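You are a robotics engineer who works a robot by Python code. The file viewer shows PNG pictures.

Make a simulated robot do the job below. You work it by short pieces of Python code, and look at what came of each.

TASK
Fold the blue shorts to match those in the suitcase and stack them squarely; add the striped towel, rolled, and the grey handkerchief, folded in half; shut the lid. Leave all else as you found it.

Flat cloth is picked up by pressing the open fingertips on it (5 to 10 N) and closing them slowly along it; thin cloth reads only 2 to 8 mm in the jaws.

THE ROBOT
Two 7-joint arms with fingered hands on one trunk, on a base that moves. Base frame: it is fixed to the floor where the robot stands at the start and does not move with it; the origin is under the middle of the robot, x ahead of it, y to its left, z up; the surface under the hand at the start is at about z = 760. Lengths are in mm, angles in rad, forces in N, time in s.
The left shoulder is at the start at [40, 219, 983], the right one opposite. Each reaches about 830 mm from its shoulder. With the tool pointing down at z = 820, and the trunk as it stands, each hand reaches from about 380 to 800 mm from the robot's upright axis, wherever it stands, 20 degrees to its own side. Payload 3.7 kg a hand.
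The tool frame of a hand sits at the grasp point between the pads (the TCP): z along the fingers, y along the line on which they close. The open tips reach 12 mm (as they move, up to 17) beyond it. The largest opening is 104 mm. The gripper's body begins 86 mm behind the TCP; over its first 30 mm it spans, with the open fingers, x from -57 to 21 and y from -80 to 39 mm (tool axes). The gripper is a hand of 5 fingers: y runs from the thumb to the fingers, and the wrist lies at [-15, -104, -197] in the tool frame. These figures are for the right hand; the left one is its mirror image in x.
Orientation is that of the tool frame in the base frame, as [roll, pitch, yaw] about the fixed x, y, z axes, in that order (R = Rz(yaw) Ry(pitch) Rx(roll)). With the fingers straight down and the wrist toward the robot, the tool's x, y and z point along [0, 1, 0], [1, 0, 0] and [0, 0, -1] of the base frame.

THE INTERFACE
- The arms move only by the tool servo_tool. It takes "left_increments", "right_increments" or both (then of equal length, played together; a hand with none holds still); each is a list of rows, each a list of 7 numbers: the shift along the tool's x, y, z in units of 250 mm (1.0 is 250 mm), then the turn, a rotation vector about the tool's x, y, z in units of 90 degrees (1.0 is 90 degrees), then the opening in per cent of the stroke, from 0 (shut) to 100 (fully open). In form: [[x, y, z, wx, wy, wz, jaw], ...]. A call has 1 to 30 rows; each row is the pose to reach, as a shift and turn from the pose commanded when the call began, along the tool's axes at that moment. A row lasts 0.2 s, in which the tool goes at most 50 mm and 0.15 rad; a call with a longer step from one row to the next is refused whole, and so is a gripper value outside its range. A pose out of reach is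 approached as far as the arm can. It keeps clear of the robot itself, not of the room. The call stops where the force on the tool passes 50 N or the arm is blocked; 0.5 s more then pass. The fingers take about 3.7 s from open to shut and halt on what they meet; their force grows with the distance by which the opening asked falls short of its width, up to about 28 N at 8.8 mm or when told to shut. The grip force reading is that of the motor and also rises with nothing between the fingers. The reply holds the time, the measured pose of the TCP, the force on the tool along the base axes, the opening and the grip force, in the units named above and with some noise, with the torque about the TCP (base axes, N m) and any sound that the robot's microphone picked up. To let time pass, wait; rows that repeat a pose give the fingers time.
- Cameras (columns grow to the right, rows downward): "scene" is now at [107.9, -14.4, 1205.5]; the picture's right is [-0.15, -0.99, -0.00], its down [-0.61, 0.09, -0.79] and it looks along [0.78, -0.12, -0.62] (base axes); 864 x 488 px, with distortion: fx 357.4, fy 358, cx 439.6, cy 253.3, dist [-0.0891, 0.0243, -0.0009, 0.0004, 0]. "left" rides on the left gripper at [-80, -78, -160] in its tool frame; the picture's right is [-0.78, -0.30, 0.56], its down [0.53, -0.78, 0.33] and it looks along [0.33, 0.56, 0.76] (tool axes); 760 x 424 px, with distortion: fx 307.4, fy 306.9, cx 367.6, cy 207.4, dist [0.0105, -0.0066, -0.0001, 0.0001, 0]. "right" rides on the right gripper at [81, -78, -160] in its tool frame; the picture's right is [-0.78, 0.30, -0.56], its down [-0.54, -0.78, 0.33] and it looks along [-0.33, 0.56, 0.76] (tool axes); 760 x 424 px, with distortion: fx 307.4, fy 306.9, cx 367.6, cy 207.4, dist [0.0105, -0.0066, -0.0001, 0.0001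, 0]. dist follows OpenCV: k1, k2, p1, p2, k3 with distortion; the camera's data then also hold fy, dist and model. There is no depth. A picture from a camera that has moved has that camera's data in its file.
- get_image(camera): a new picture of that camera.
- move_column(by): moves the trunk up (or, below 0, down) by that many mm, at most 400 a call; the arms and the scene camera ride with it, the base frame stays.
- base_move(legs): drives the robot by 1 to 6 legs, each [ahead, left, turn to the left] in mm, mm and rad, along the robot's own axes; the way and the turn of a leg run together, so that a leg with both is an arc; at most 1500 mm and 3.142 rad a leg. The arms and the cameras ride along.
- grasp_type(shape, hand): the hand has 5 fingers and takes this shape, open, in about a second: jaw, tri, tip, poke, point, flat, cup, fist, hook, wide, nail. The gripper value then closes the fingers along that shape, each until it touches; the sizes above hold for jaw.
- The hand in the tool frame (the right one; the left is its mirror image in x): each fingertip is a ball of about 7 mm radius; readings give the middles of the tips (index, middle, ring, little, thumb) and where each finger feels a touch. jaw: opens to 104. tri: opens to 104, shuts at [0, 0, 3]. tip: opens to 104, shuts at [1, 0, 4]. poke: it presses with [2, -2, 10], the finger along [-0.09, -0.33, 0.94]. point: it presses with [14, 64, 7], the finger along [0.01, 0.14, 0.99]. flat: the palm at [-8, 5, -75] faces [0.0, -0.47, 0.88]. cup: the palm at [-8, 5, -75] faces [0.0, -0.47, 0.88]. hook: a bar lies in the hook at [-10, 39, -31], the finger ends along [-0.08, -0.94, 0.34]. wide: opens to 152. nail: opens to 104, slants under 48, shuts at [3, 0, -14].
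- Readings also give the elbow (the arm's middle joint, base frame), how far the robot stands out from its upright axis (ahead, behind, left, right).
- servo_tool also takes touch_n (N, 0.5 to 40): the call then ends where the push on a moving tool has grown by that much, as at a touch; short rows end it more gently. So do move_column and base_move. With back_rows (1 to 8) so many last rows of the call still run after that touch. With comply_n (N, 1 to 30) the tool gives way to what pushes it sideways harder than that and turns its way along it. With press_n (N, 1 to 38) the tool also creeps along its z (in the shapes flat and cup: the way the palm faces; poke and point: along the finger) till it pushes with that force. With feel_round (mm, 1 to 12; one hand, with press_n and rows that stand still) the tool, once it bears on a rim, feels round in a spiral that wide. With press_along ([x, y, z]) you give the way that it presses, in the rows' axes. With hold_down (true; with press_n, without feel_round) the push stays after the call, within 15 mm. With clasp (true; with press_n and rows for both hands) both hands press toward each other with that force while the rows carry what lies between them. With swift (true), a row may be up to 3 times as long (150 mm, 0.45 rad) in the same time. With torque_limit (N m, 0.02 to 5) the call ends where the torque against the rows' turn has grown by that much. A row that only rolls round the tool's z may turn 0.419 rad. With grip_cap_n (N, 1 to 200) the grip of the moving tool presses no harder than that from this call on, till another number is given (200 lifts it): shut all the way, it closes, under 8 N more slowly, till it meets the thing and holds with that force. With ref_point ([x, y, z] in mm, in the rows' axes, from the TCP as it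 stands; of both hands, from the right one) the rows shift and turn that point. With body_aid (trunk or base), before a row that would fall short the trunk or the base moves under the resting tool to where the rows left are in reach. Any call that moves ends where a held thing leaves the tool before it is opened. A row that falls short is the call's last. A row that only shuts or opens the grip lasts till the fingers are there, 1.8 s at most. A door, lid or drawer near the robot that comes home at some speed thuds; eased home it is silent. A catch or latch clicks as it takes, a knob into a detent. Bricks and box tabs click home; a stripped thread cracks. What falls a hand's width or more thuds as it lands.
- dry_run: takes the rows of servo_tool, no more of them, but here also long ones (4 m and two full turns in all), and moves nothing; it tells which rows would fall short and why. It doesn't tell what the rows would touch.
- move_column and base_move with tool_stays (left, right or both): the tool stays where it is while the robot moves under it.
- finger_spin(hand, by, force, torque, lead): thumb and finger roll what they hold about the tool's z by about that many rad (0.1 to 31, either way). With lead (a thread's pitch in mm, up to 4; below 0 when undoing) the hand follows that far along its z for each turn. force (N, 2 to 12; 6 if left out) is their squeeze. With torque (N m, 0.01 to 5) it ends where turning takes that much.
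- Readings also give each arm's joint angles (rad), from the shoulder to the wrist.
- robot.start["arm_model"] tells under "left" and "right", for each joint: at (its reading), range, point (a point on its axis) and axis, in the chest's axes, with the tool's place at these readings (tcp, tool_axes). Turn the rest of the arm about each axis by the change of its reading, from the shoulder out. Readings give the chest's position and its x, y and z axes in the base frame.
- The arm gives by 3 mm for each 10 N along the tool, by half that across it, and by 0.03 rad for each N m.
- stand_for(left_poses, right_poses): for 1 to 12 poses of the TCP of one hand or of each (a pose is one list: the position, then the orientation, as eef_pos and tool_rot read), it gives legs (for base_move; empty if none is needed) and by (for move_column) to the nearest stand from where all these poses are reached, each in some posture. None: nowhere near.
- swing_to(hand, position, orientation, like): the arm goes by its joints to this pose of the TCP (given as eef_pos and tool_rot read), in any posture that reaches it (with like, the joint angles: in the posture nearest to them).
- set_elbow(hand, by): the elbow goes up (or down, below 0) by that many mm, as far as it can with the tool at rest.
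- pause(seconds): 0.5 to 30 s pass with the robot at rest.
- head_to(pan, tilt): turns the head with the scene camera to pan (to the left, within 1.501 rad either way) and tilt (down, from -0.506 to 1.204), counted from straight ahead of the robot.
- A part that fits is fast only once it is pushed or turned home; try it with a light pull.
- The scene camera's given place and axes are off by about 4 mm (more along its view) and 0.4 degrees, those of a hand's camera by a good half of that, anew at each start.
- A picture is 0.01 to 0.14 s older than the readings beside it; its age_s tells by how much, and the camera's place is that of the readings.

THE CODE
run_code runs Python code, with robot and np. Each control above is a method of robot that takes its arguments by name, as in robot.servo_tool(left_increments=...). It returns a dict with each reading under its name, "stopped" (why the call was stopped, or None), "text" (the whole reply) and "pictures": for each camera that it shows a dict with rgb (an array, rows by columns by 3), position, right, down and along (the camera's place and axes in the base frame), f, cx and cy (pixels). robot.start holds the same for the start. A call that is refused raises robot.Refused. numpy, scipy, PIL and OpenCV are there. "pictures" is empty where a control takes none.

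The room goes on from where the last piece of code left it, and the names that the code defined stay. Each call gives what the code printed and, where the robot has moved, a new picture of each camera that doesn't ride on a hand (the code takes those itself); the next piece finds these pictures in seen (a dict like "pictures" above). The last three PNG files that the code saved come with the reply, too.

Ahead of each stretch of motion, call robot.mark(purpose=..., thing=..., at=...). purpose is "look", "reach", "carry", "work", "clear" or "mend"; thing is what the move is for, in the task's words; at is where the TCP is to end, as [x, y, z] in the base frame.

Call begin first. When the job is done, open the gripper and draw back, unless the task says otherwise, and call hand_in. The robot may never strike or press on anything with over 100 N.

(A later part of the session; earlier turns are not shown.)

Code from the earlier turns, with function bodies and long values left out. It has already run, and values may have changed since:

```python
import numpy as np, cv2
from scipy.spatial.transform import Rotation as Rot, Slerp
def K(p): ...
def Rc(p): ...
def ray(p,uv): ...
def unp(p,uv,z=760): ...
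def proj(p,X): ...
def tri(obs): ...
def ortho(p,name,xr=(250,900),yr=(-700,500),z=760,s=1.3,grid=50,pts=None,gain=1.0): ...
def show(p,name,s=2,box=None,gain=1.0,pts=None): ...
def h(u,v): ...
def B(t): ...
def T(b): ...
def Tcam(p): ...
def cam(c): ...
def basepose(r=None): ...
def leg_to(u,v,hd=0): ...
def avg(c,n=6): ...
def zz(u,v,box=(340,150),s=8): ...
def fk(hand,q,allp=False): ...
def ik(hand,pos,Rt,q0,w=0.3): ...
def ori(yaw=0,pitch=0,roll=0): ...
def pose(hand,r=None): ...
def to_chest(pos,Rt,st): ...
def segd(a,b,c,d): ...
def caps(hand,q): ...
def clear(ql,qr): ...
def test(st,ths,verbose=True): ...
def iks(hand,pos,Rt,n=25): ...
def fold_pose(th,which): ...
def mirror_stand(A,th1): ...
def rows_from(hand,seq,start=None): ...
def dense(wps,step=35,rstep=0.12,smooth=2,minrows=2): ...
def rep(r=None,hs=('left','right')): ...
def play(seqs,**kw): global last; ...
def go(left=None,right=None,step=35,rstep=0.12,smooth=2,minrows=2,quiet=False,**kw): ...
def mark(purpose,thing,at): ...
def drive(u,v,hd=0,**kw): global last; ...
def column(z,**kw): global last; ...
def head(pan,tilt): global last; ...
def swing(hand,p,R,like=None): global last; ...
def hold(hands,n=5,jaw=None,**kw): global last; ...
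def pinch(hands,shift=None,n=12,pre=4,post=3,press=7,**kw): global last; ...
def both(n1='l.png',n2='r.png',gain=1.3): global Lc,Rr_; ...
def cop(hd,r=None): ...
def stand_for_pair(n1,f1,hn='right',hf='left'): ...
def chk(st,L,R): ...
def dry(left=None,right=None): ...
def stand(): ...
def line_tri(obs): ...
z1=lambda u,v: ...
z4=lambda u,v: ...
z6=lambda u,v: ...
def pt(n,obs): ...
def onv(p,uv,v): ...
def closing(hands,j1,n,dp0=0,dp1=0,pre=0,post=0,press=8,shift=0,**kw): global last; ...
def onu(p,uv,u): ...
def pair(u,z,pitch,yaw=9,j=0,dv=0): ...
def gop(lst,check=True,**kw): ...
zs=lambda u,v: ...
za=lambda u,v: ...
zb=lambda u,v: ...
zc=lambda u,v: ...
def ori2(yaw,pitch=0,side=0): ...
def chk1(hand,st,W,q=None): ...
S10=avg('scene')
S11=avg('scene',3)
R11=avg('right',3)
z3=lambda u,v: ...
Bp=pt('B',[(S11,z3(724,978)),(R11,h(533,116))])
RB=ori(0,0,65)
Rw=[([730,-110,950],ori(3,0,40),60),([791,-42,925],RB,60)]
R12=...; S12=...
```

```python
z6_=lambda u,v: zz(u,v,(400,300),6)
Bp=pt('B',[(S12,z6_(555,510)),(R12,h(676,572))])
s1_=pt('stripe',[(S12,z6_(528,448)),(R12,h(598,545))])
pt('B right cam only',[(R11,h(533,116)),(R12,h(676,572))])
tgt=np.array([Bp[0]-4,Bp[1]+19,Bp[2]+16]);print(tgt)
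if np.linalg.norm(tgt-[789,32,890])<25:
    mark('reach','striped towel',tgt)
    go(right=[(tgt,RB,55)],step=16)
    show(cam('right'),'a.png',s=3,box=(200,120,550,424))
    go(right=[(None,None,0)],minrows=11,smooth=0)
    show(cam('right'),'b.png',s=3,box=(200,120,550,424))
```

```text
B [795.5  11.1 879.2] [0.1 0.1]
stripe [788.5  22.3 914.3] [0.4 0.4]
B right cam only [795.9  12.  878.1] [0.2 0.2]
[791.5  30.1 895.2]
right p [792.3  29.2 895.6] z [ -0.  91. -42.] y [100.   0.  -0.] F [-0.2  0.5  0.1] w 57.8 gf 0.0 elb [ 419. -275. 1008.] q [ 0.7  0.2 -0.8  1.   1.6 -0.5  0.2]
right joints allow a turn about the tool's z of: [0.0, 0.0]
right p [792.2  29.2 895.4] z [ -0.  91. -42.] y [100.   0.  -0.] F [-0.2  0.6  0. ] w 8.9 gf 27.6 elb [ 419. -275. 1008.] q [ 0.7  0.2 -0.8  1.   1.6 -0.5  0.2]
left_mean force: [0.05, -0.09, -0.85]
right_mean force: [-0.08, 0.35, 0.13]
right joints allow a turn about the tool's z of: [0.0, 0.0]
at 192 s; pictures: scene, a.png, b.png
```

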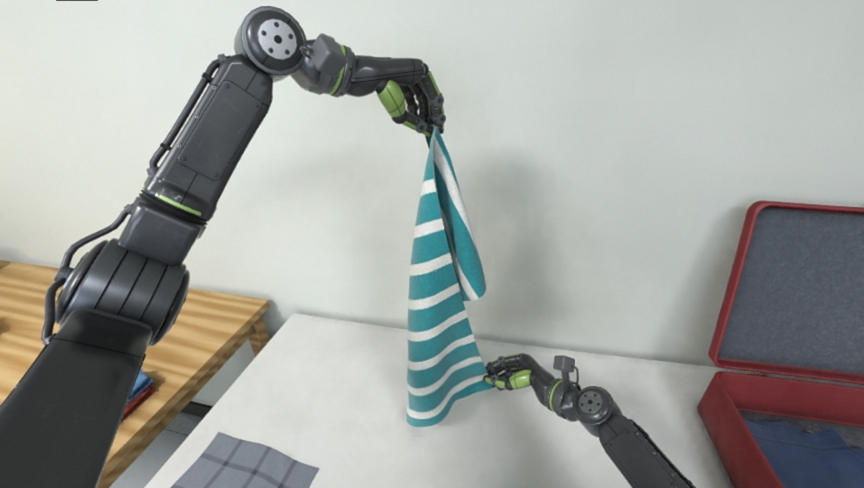

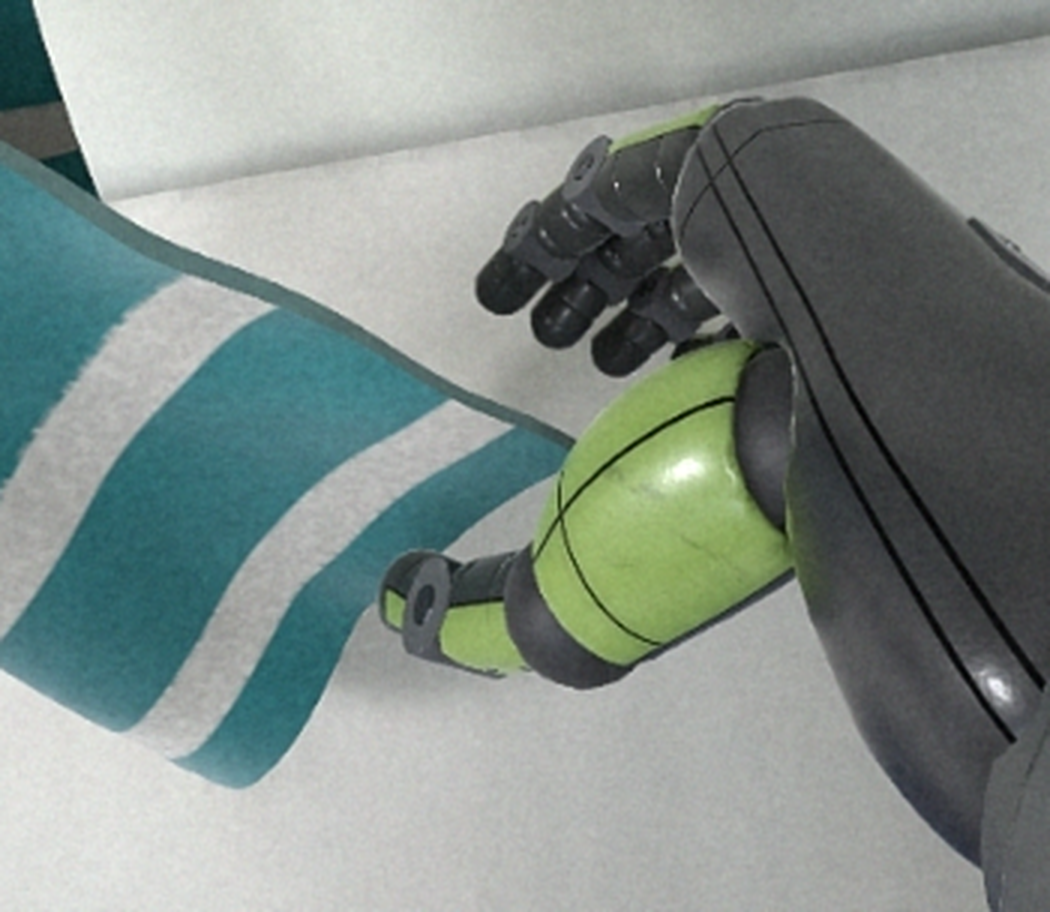

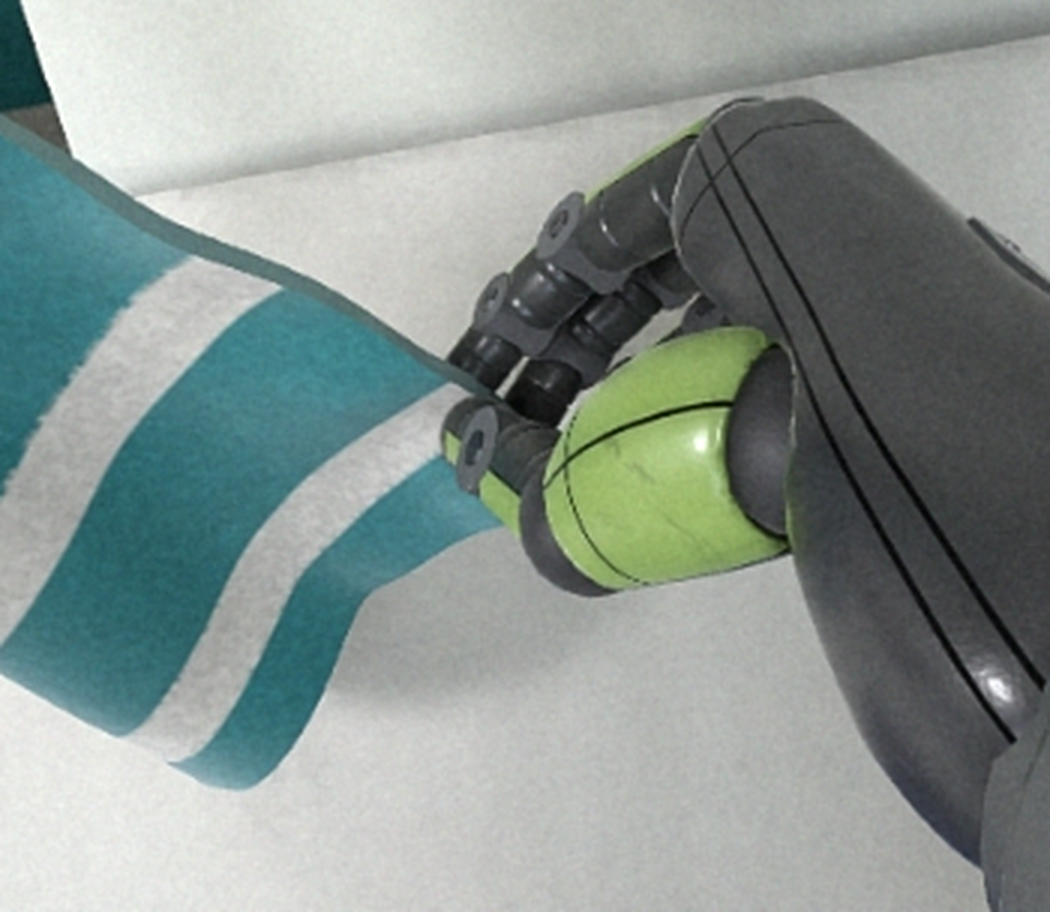

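```python
def rel(p,R,st=None):
    """chest-relative pose -> table frame at stand st"""
    u,v,hd,z=st or stand(); Rz=Rot.from_euler('z',hd,degrees=True).as_matrix()
    return Rz@np.array(p,float)+np.array([u,v,z]),Rz@R,0
Lr=[([630,170,110],ori(-40,32,0)),([670,215,60],ori(-32,30,0)),([732,241,20],ori(-25,30,0)),([700,268,-130],ori(-30,28,0)),([669,294,-262],ori(-35,26,0))]
Rr=[([570,-100,-250],ori(0,0,55)),([480,-150,-110],ori(-3,5,35)),([425,-125,20],ori(-5,15,15)),([393,-98,-130],ori(-3,10,15)),([362,-72,-262],ori(0,8,15))]
for a,b in zip(Lr,Rr): print(round(np.linalg.norm(np.array(a[0])-b[0])),end=' ')
print()
Lw=[rel(*a) for a in Lr];Rw=[rel(*a) for a in Rr]
chk(stand(),Lw,Rw);dry(left=Lw,right=Rw)
```

```text
454 445 478 478 478 
err 0.0 0.0 clear 318 L [630. 170. 110.] R [ 570. -100. -250.] ql [ 1.6  0.6 -0.8  1.3  1.5 -1.2 -0.1] qr [ 0.6  0.6 -0.6  1.6  1.3 -0.7  0.7]
err 0.0 0.0 clear 318 L [670. 215.  60.] R [ 480. -150. -110.] ql [ 1.5  0.7 -0.8  1.2  1.4 -1.1 -0.1] qr [ 0.9  0.9 -0.6  2.2  1.1 -1.3  1.2]
err 0.0 0.0 clear 318 L [732. 241.  20.] R [ 425. -125.   20.] ql [ 1.5  0.6 -0.8  1.   1.3 -0.9 -0.2] qr [ 1.5  0.7 -0.8  2.3  1.1 -2.   1.4]
err 0.0 8.7 clear 294 L [ 700.  268. -130.] R [ 393.  -98. -130.] ql [ 1.2  0.7 -0.8  1.2  1.5 -0.8 -0.4] qr [ 1.   0.6 -0.8  2.5  0.7 -2.   1.4]
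err 0.0 10.8 clear 270 L [ 669.  294. -262.] R [ 362.  -72. -262.] ql [ 0.9  0.7 -0.7  1.1  1.7 -0.7 -0.8] qr [ 0.3  0.4 -0.7  2.5  0.1 -1.7  1. ]
right hand would fall short: row 5 (row 5: joint 4 at its end (1 is at the shoulder); short by 136.0 mm and 0.052 rad; another posture of the arm reaches the last pose; with body_aid the robot looks for a place from which the rows are in reach)
at 195 s; pictures: scene
```

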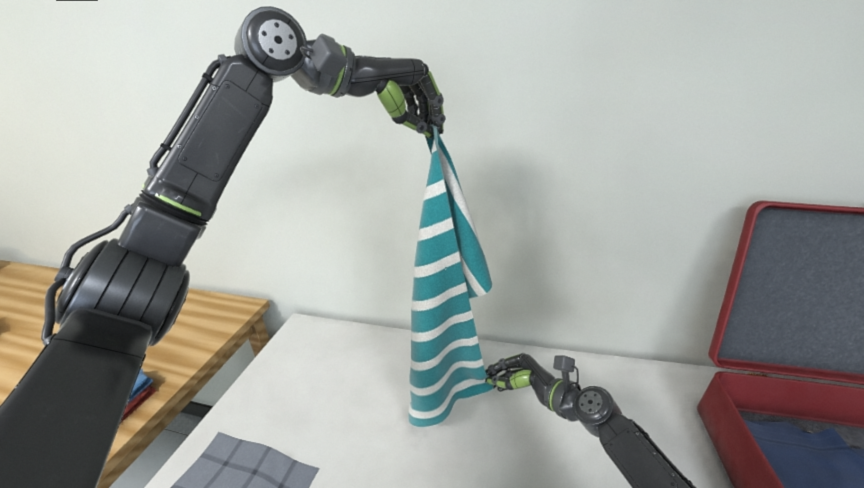

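```python
Lr=[([630,170,110],ori(-40,32,0)),([670,215,50],ori(-32,30,0)),([735,250,-10],ori(-25,30,0)),([705,270,-150],ori(-30,26,0)),([678,290,-290],ori(-35,22,0))]
Rr=[([570,-100,-250],ori(0,0,55)),([490,-160,-130],ori(0,0,35)),([455,-138,-10],ori(5,8,15)),([425,-118,-150],ori(5,0,12)),([398,-98,-290],ori(5,0,10))]
for a,b in zip(Lr,Rr): print(round(np.linalg.norm(np.array(a[0])-b[0])),end=' ')
print()
Lw=[rel(*a) for a in Lr];Rw=[rel(*a) for a in Rr]
chk(stand(),Lw,Rw);dry(left=Lw,right=Rw)
```

```text
454 453 478 478 478 
err 0.0 0.0 clear 318 L [630. 170. 110.] R [ 570. -100. -250.] ql [ 1.6  0.6 -0.8  1.3  1.5 -1.2 -0.1] qr [ 0.6  0.6 -0.6  1.6  1.3 -0.7  0.7]
err 0.0 0.0 clear 318 L [670. 215.  50.] R [ 490. -160. -130.] ql [ 1.5  0.7 -0.8  1.2  1.4 -1.1 -0.1] qr [ 0.9  0.9 -0.6  2.   1.2 -1.2  1. ]
err 0.0 0.0 clear 318 L [735. 250. -10.] R [ 455. -138.  -10.] ql [ 1.5  0.6 -0.8  1.   1.3 -0.9 -0.2] qr [ 1.4  0.8 -0.7  2.1  1.1 -1.7  1.1]
err 0.0 0.0 clear 318 L [ 705.  270. -150.] R [ 425. -118. -150.] ql [ 1.2  0.7 -0.8  1.1  1.5 -0.8 -0.4] qr [ 1.1  0.8 -0.9  2.3  1.  -1.6  1.2]
err 0.0 0.0 clear 313 L [ 678.  290. -290.] R [ 398.  -98. -290.] ql [ 0.9  0.7 -0.7  1.   1.6 -0.8 -0.8] qr [ 0.8  0.8 -1.1  2.3  0.5 -1.4  1.3]
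every row is in reach
at 195 s; pictures: scene
```

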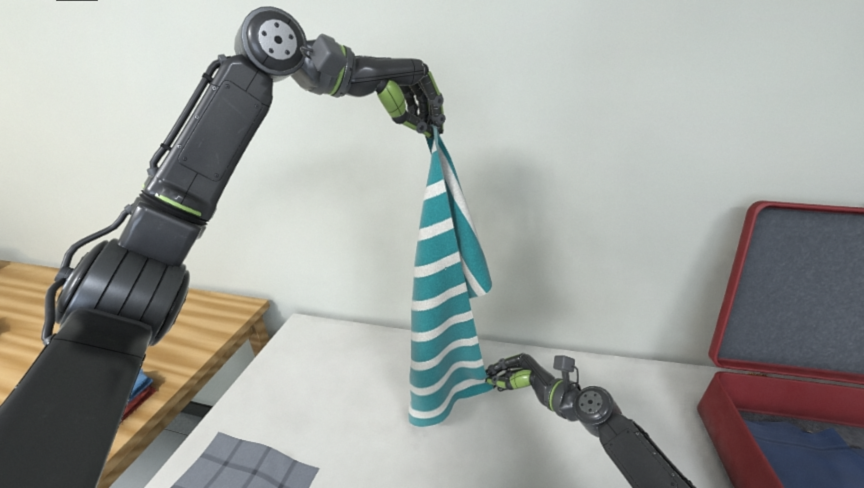

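```python
mark('carry','striped towel',[425,-384,1220])
go(left=Lw[:3],right=Rw[:3],step=26)
drive(143,10,-37)
head(0.1,0.75)
rep()
S=avg('scene',2);show(S,'s.png')
```

```text
left p [ 897.   247.  1221.3] z [ 46. -21. -86.] y [ 78. -37.  50.] F [-0.5 -0.3 -0.3] w 2.7 gf 27.7 elb [ 470.  388. 1209.] q [ 1.4  0.6 -0.8  1.   1.3 -0.9 -0.2]
right p [ 615.5 -138.2 1221. ] z [ 14.  27. -95.] y [99.  4. 16.] F [ 0.5  0.7 -0.5] w 2.2 gf 28.5 elb [ 427. -442. 1219.] q [ 1.5  0.8 -0.8  2.2  1.2 -1.7  1.2]
left joints allow a turn about the tool's z of: [0.524, -1.92]
right joints allow a turn about the tool's z of: [2.618, -3.665]
base 141.1 10.7 -37.4 None
left p [ 879.6 -234.8 1221. ] z [ 24. -44. -86.] y [ 41. -76.  50.] F [-0.7  0.3 -0.6] w 3.0 gf 28.1 elb [ 623.  134. 1209.] q [ 1.4  0.6 -0.8  1.   1.3 -0.9 -0.2]
right p [ 422.2 -374.2 1220.4] z [ 27.  13. -95.] y [ 81. -56.  16.] F [ 0.1  0.6 -0.6] w 2.2 gf 28.2 elb [  89. -503. 1219.] q [ 1.5  0.8 -0.8  2.2  1.2 -1.7  1.2]
at 203 s; pictures: scene, s.png
```

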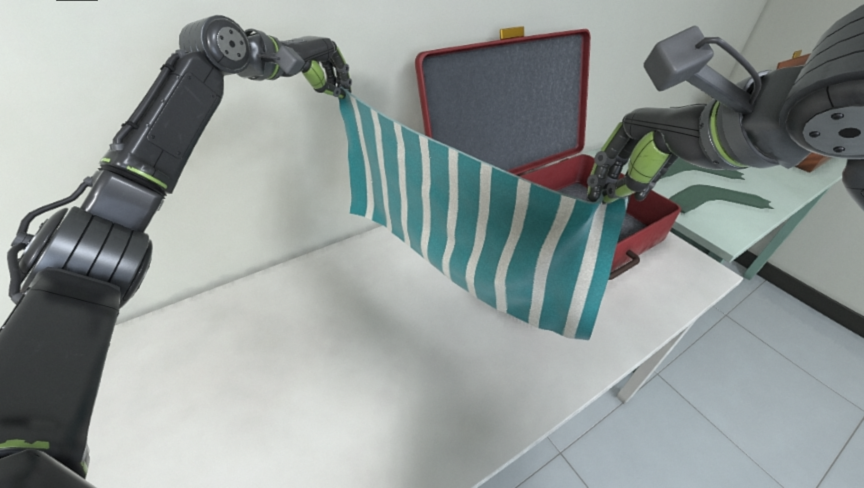

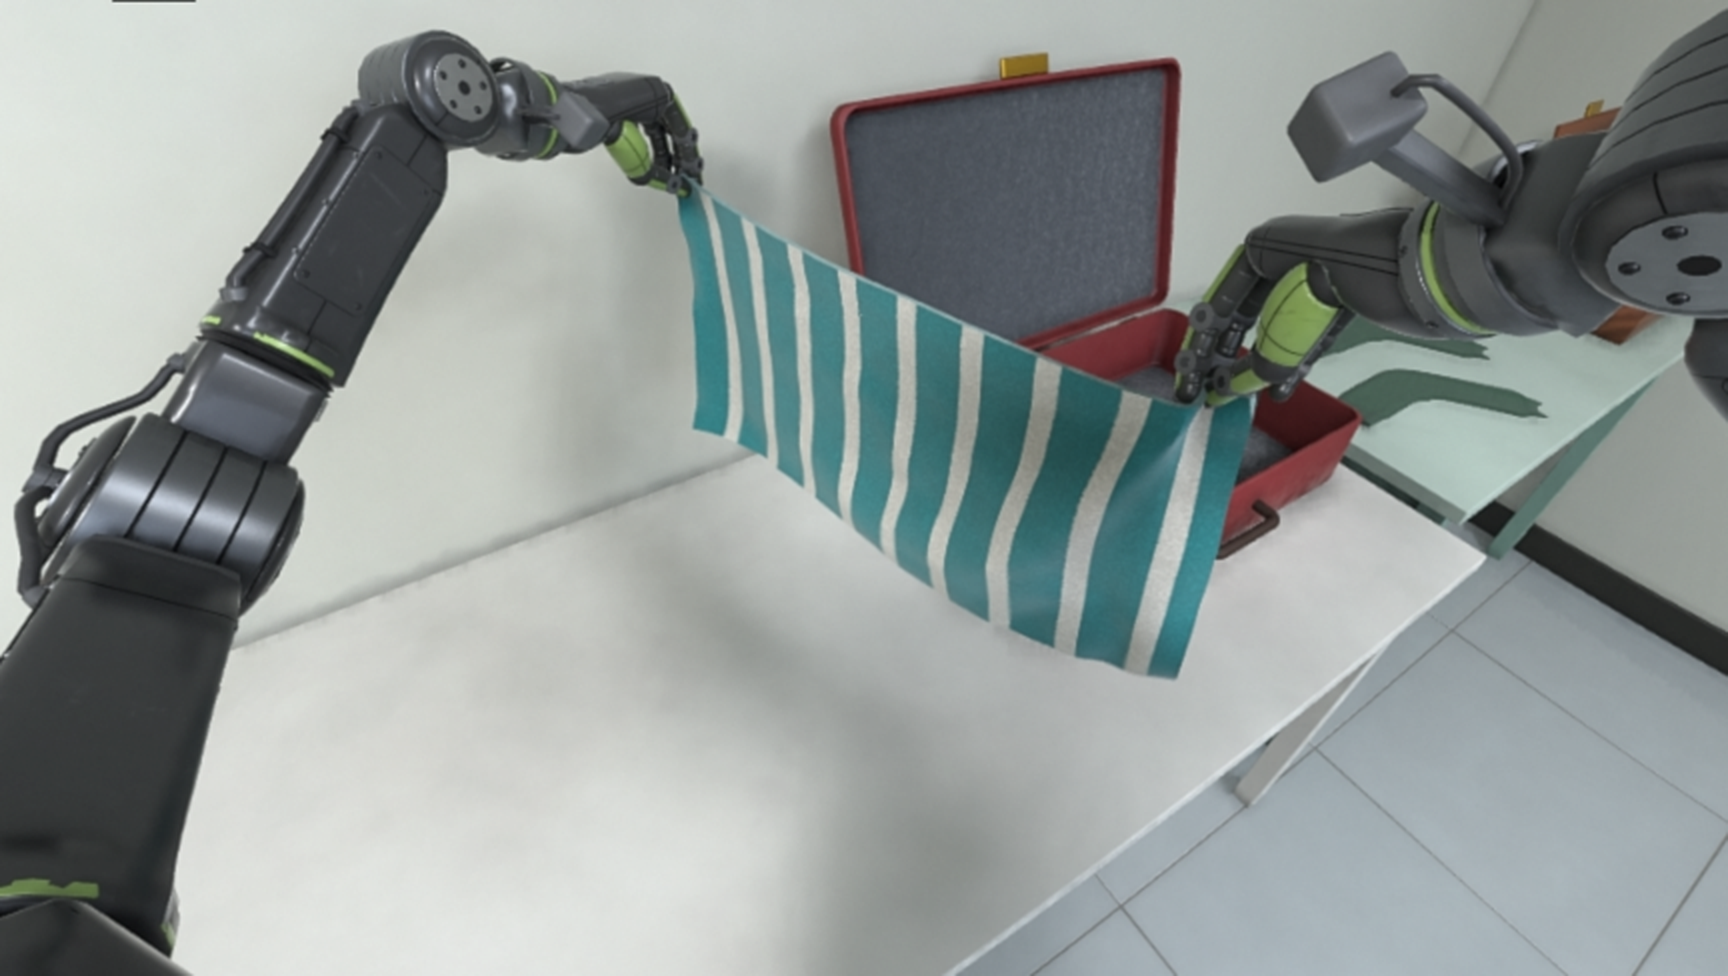

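```python
pl,pr=pose('left')[0],pose('right')[0];d=(pl-pr)/np.linalg.norm(pl-pr);n=np.cross([0,0,1],d)
def onplane(p,uv,p0,n):
    r_=ray(p,uv);o=np.array(p['position']);return o+r_*((p0-o)@n)/(r_@n)
for uv in [(694,429),(1177,679),(940,595)]: print(onplane(S,h(*uv),pr,n))
mark('carry','striped towel',[415,-270,1010])
column(1075)
Lw=[rel([726,256,-62],ori(-26,29,0))];Rw=[rel([446,-132,-62],ori(5,5,14))]
go(left=Lw,right=Rw,step=20)
drive(143,110,-37)
S=avg('scene',2);show(S,'s.png')
```

```text
[ 937.  -217.4  930.9]
[ 368.2 -390.7  997. ]
[ 577.7 -326.8  921.5]
chest [ 144.5    7.7 1076.2] None
left p [ 873.2 -226.1 1013.2] z [ 22. -43. -87.] y [ 39. -78.  49.] F [-0.6 -0.  -0.3] w 3.0 gf 28.3 elb [ 620.  152. 1023.] q [ 1.3  0.7 -0.8  1.1  1.3 -0.9 -0.2]
right p [ 414.8 -365.1 1013.5] z [ 22.  14. -96.] y [ 83. -55.  11.] F [ 0.7  0.4 -0.6] w 2.2 gf 28.1 elb [  77. -503. 1039.] q [ 1.3  0.8 -0.8  2.2  1.1 -1.6  1.2]
left joints allow a turn about the tool's z of: [0.698, -2.094]
right joints allow a turn about the tool's z of: [2.443, -3.84]
base 142.5 106.4 -36.8 None
at 210 s; pictures: scene, s.png
```

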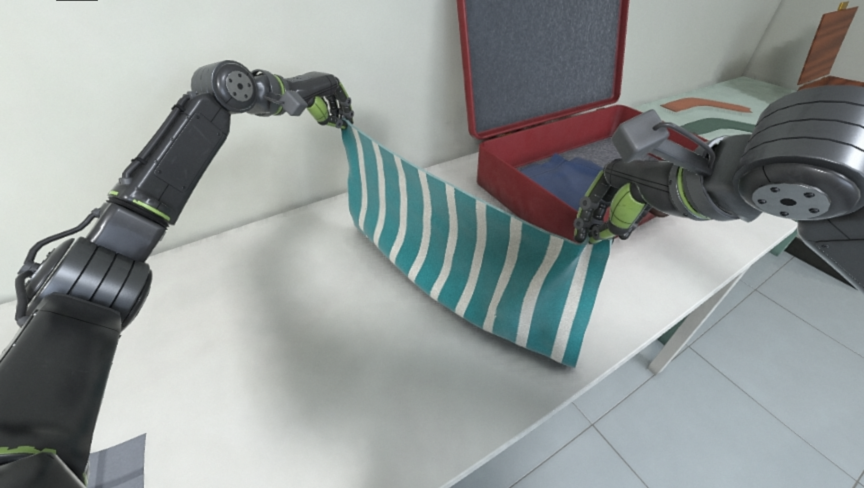

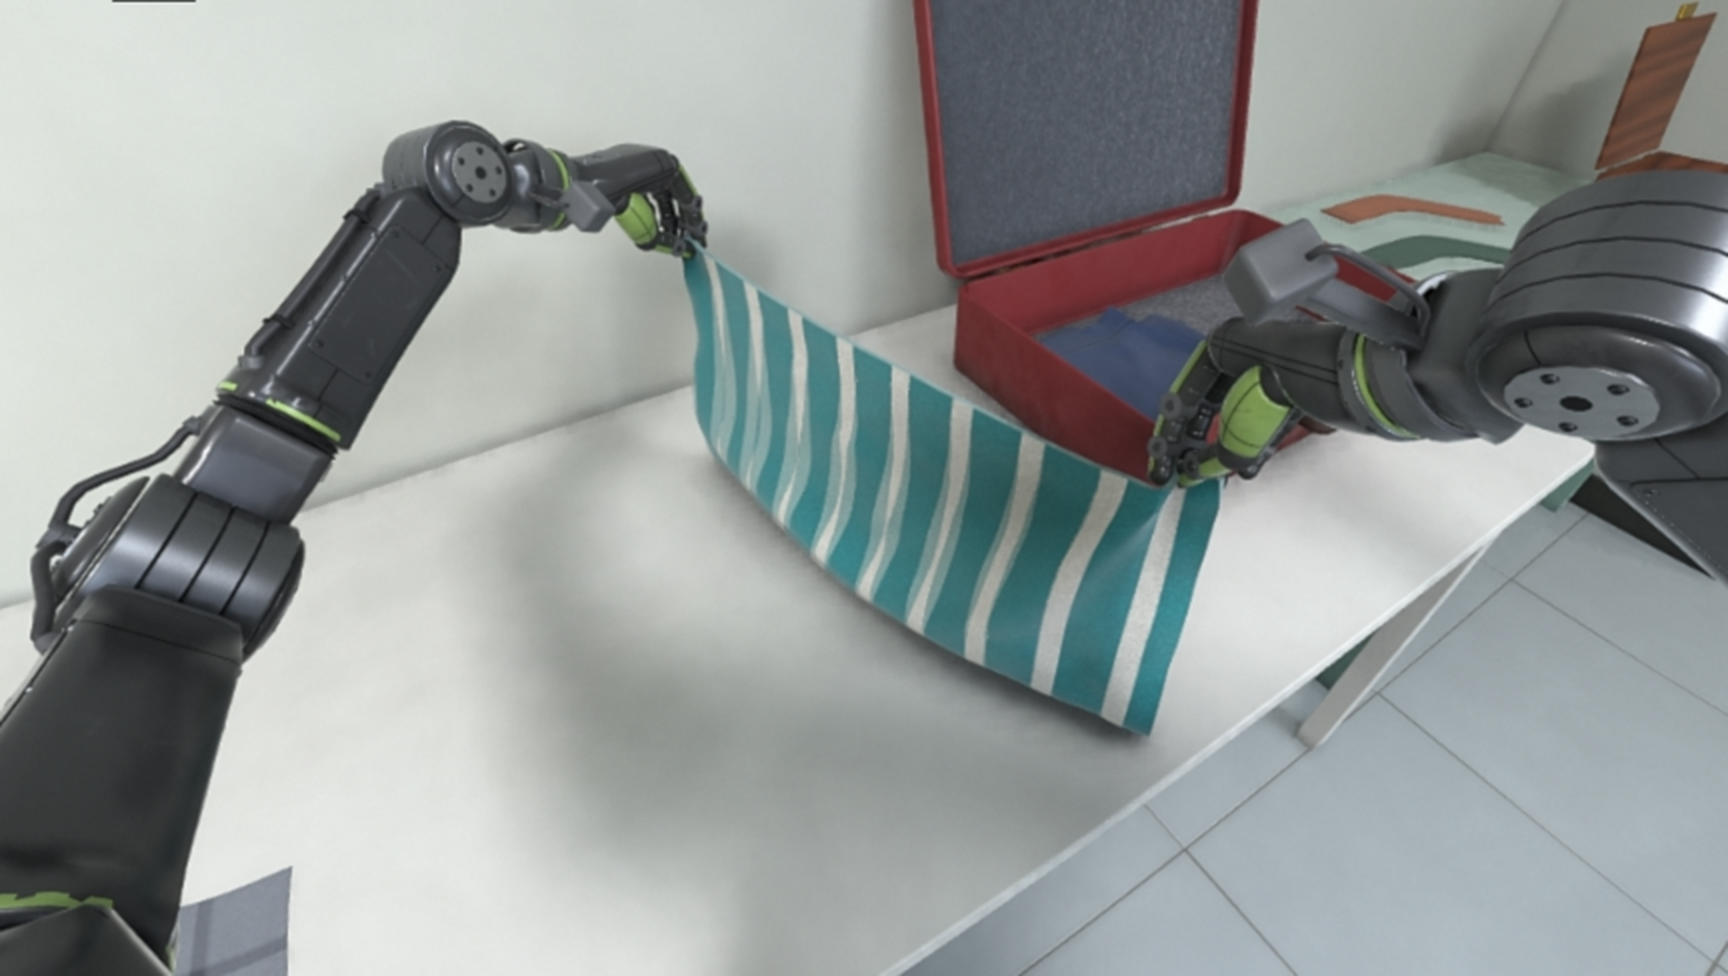

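```python
mark('carry','striped towel',[402,-60,800])
Lw=[rel([700,274,-130],ori(-30,26,0)),rel([680,290,-272],ori(-35,24,0))];Rw=[rel([420,-114,-130],ori(3,2,12)),rel([400,-98,-270],ori(0,2,10))]
if dry(left=Lw,right=Rw):
    go(left=Lw,right=Rw,step=22)
    drive(148,268,-37)
    rep()
    S=avg('scene',2);show(S,'s.png')
    ortho(S,'o.png',xr=(320,1080),yr=(-480,300),s=1.5,z=764)
```

```text
every row is in reach
left p [860.8 -68.7 804.2] z [ 12. -39. -91.] y [ 29. -87.  41.] F [-0.3  0.2 -0.1] w 3.0 gf 28.3 elb [591. 289. 937.] q [ 0.9  0.7 -0.7  1.   1.6 -0.8 -0.8]
right p [ 403.9 -211.3  806.4] z [ 13.  12. -98.] y [ 80. -60.   4.] F [0.8 0.2 0.2] w 2.2 gf 28.2 elb [  71. -378.  941.] q [ 0.9  0.8 -1.2  2.4  0.5 -1.5  1.5]
left joints allow a turn about the tool's z of: [0.524, -0.175]
right joints allow a turn about the tool's z of: [1.396, -4.363]
base 147.8 269.1 -37.3 None
left p [866.   90.5 804.2] z [ 13. -38. -91.] y [ 28. -87.  40.] F [-0.5 -0.2 -0.3] w 3.0 gf 28.0 elb [597. 449. 937.] q [ 0.9  0.7 -0.7  1.   1.6 -0.8 -0.8]
right p [408.6 -51.  806.4] z [ 13.  12. -98.] y [ 80. -61.   4.] F [0.6 0.6 0.1] w 2.2 gf 28.2 elb [  75. -216.  941.] q [ 0.9  0.8 -1.2  2.4  0.5 -1.5  1.5]
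at 215 s; pictures: scene, s.png, o.png
```

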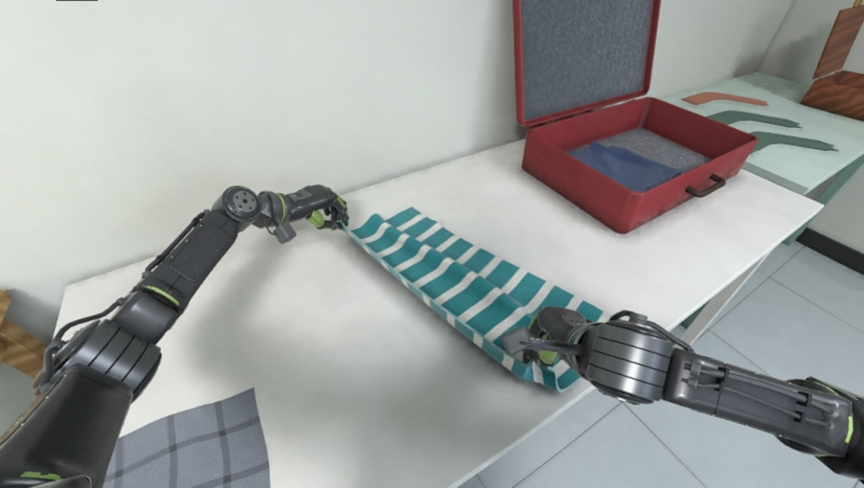

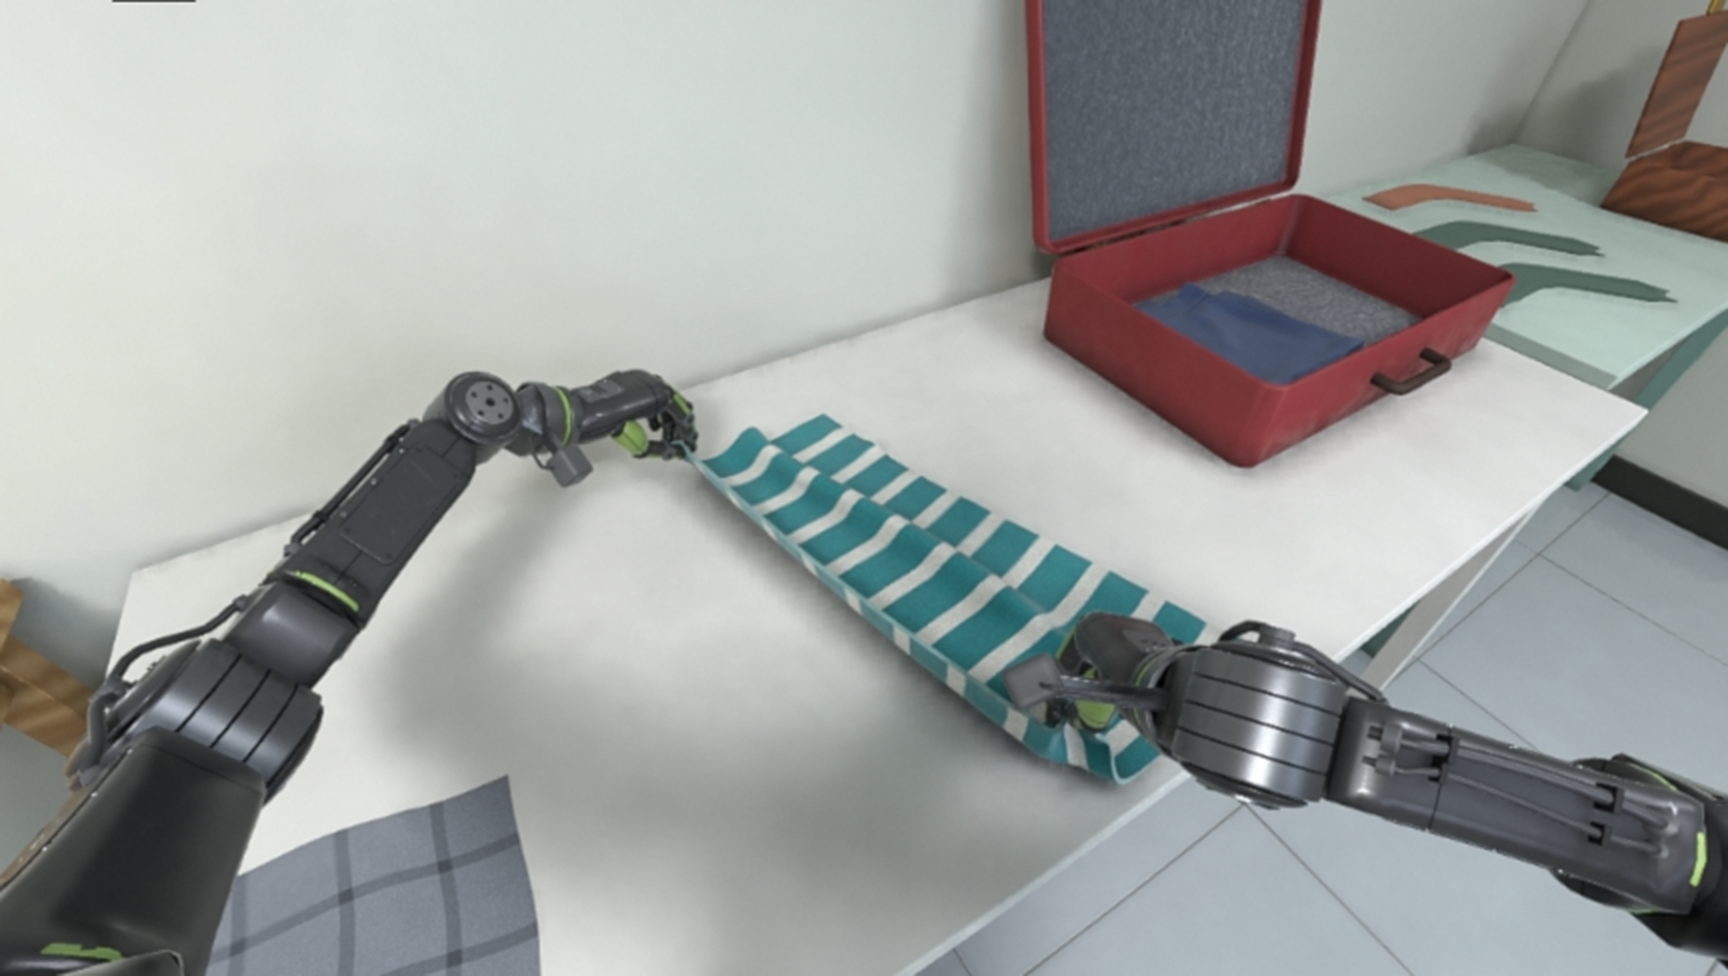

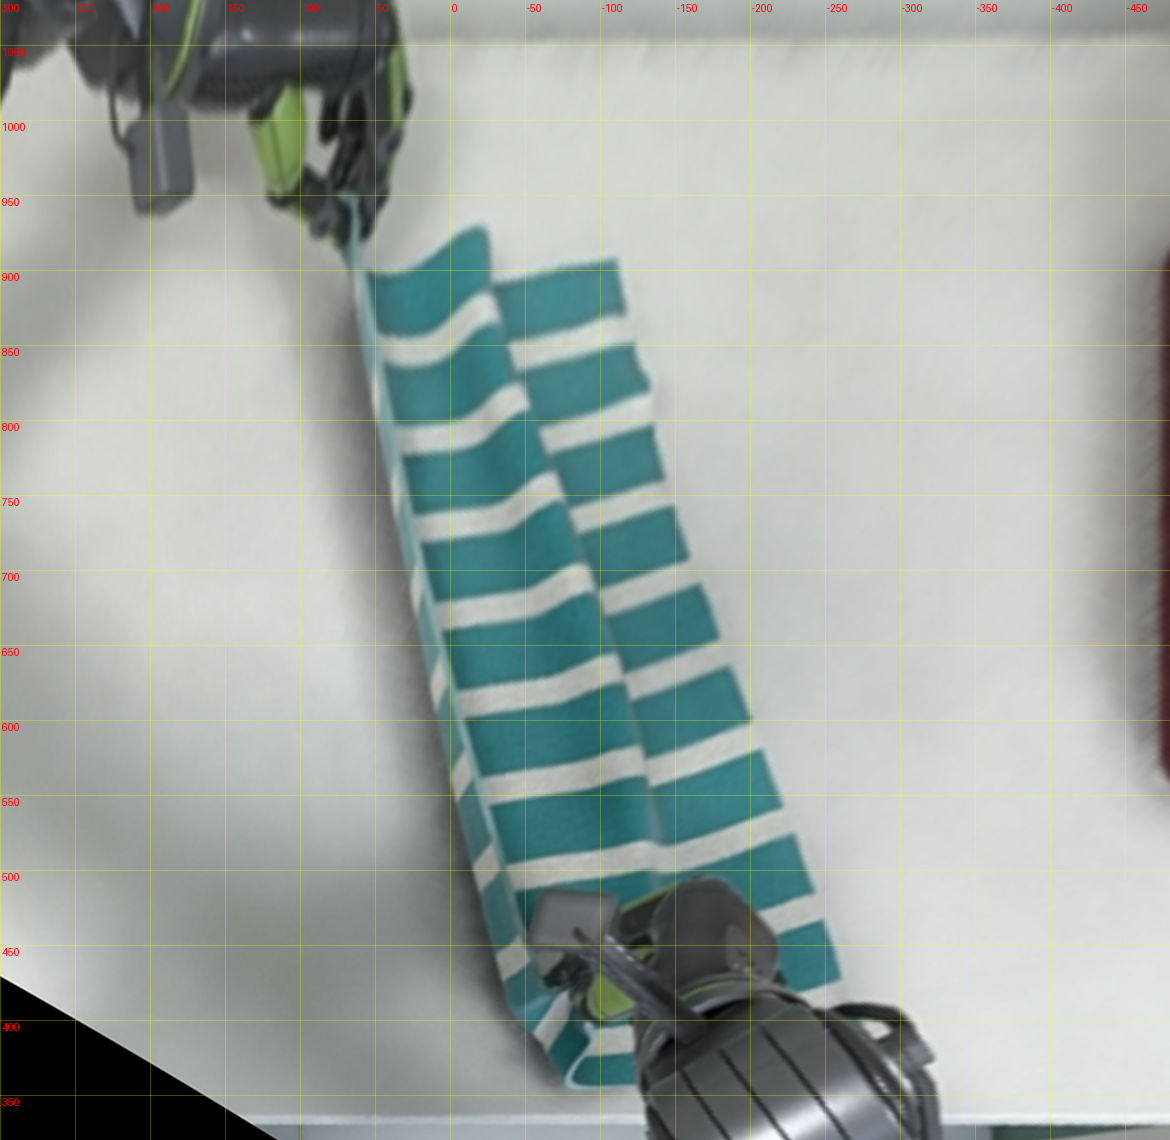

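```python
pl,Rl=pose('left');pr,Rr=pose('right')
Lw=[(pl+[2,30,-22],Rl,0)];Rw=[(pr+[6,24,-22],ori(-22,0,6),0)]
if dry(left=Lw,right=Rw):
    mark('carry','striped towel',Rw[0][0])
    go(left=Lw,right=Rw,step=10,quiet=True)
    mark('clear','striped towel',[450,-30,880])
    go(left=[(pl+[2,36,-20],None,25)],right=[(pr+[6,27,-20],None,25)],minrows=6,smooth=0,quiet=True)
    go(left=[(pl+[0,50,20],None,35),(pl+[-80,110,90],ori(-50,10,0),50)],right=[(pr+[8,30,25],None,35),(pr+[60,-40,90],ori(-20,0,0),50)],step=22)
    S=avg('scene',2);show(S,'s.png')
    ortho(S,'o.png',xr=(320,1080),yr=(-480,300),s=1.5,z=764)
```

```text
every row is in reach
left p [785.4 200.6 894.3] z [ 11. -13. -98.] y [ 64. -75.  17.] F [-0.1  0.2 -0.1] w 50.2 gf 0.1 elb [ 583.  572. 1003.] q [ 0.9  1.1 -0.8  1.8  1.1 -1.   0.4]
right p [469.2 -90.7 896.9] z [   0.   -0. -100.] y [ 94. -34.   0.] F [ 0.4  0.6 -0.3] w 51.0 gf 0.0 elb [ 133. -227. 1006.] q [ 1.3  0.7 -1.1  2.1  0.9 -1.5  0.9]
left joints allow a turn about the tool's z of: [2.967, -2.793]
right joints allow a turn about the tool's z of: [2.618, -3.665]
at 222 s; pictures: scene, s.png, o.png
```

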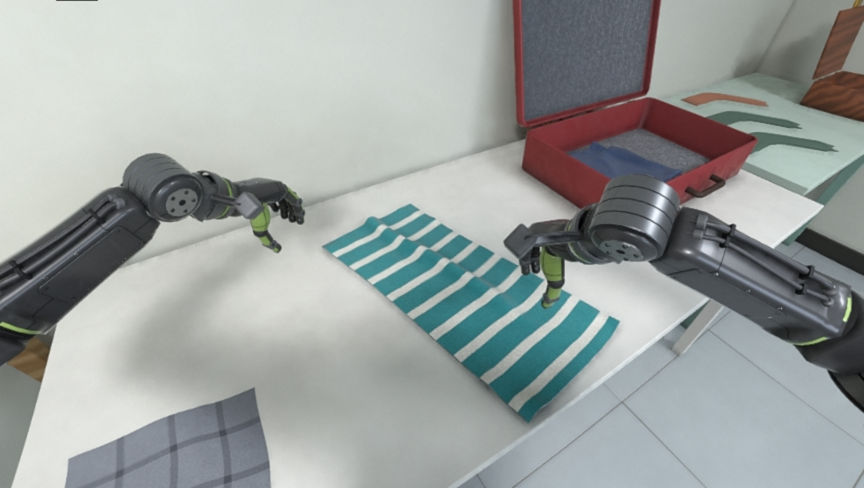

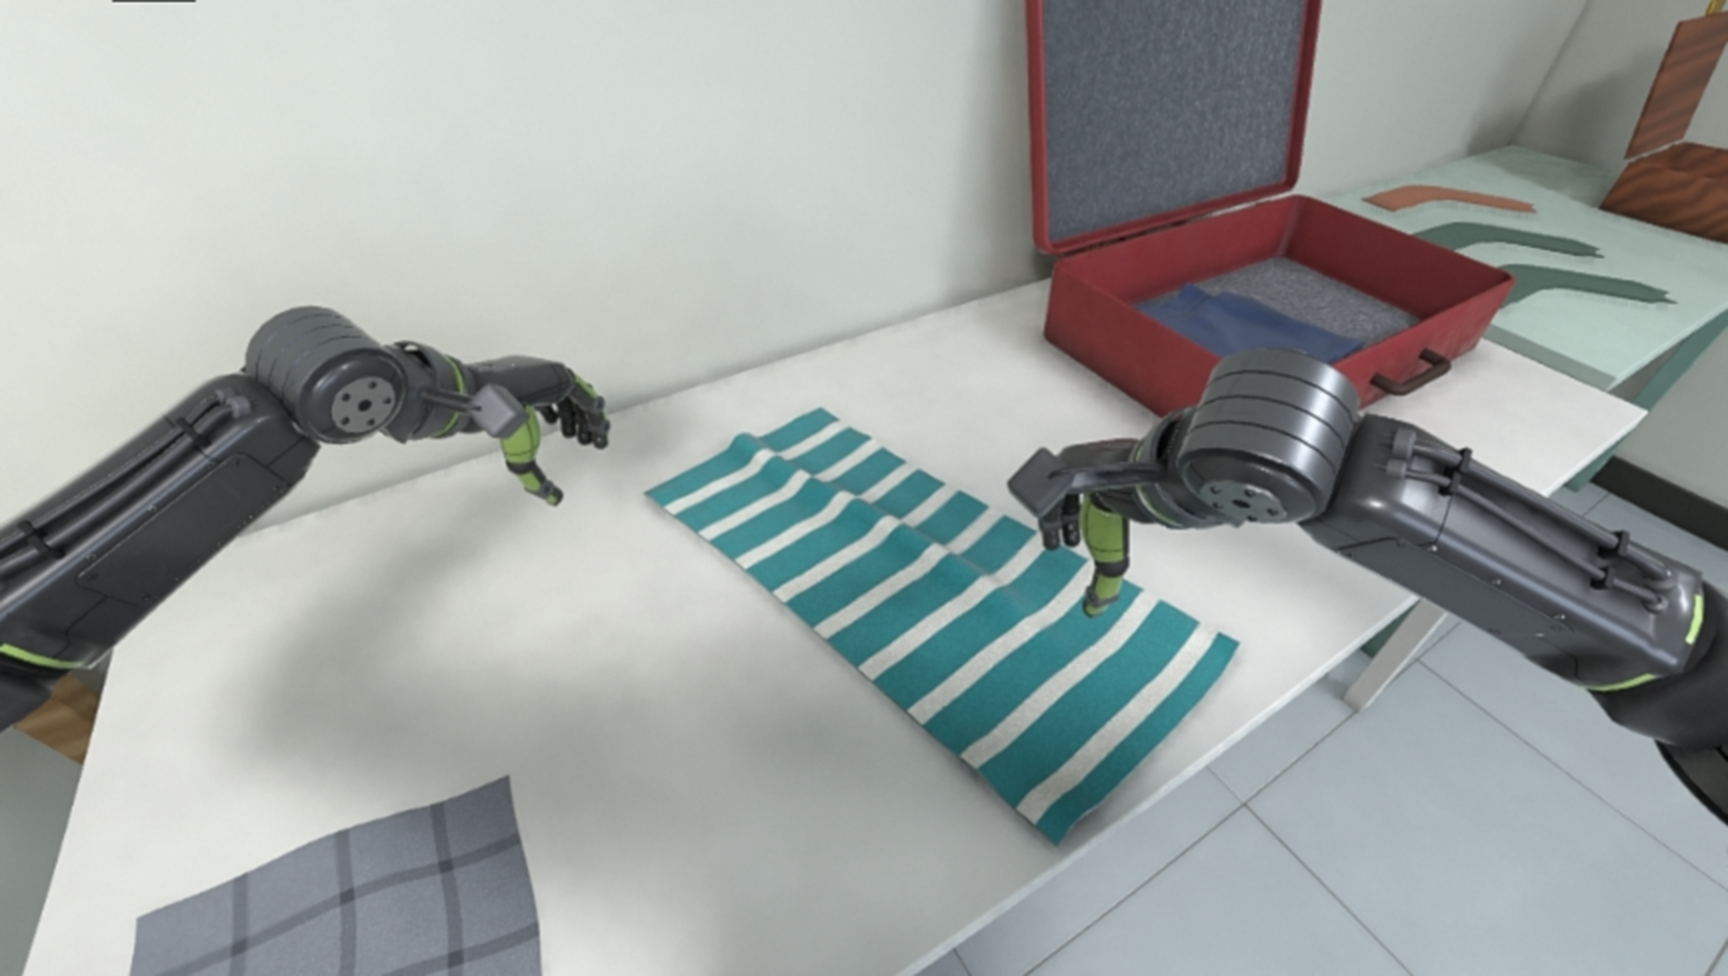

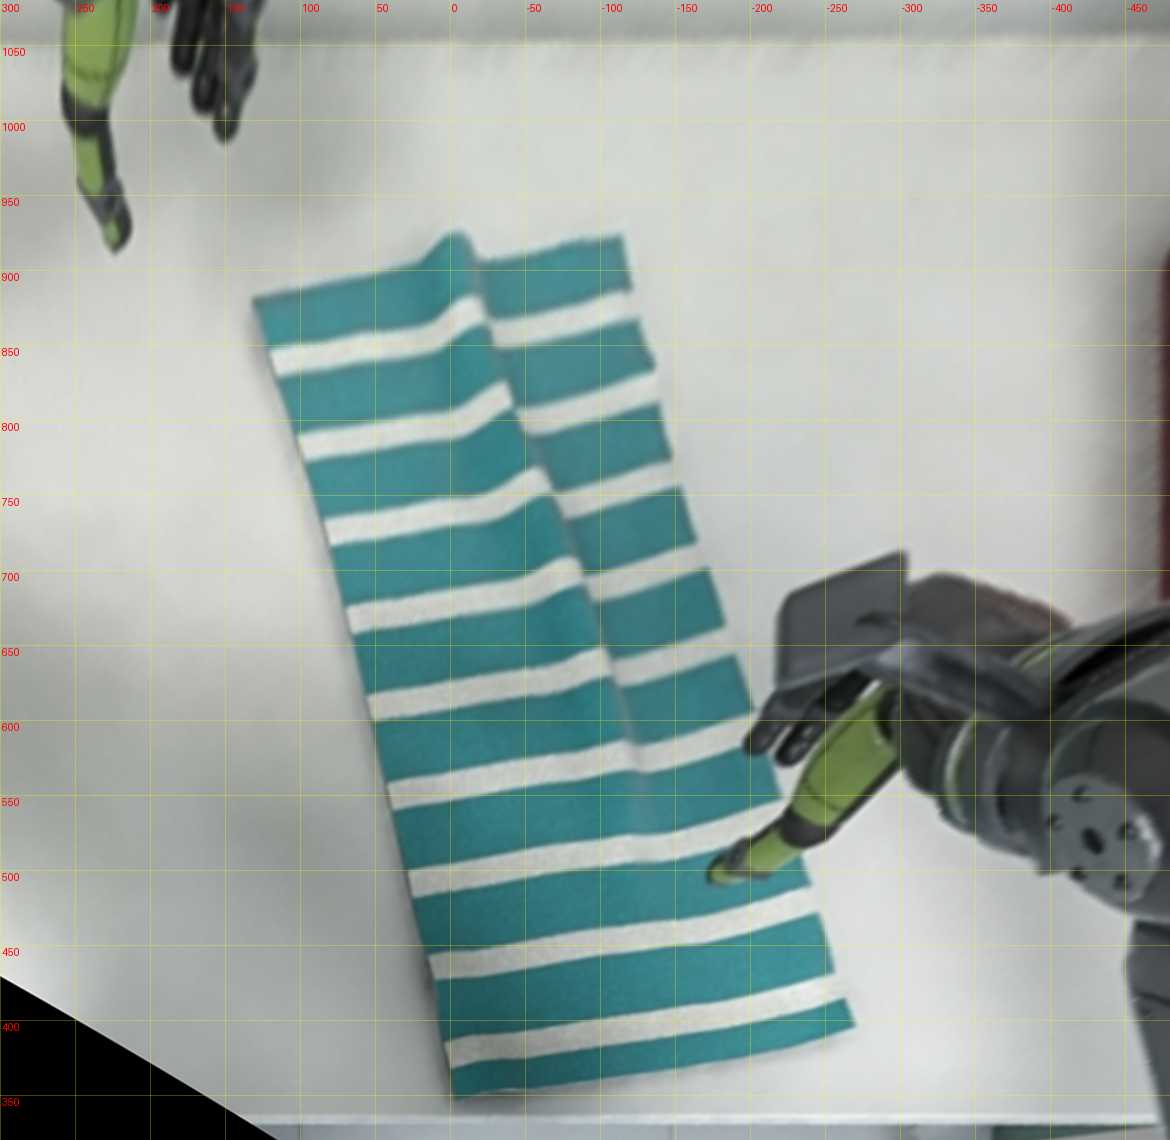

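```python
rep()
S=avg('scene',3)
show(S,'s.png',2)
ortho(S,'o.png',(250,1100),(-500,700),762,1.2,True)
```

```text
left p [785.4 200.6 894.3] z [ 11. -13. -98.] y [ 64. -75.  17.] F [-0.1  0.2 -0.1] w 50.2 gf 0.1 elb [ 583.  572. 1003.] q [ 0.9  1.1 -0.8  1.8  1.1 -1.   0.4]
right p [469.2 -90.7 896.9] z [   0.   -0. -100.] y [ 94. -34.   0.] F [ 0.4  0.6 -0.3] w 51.0 gf 0.0 elb [ 133. -227. 1006.] q [ 1.3  0.7 -1.1  2.1  0.9 -1.5  0.9]
left joints allow a turn about the tool's z of: [2.967, -2.793]
right joints allow a turn about the tool's z of: [2.618, -3.665]
at 222 s; pictures: s.png, o.png
```

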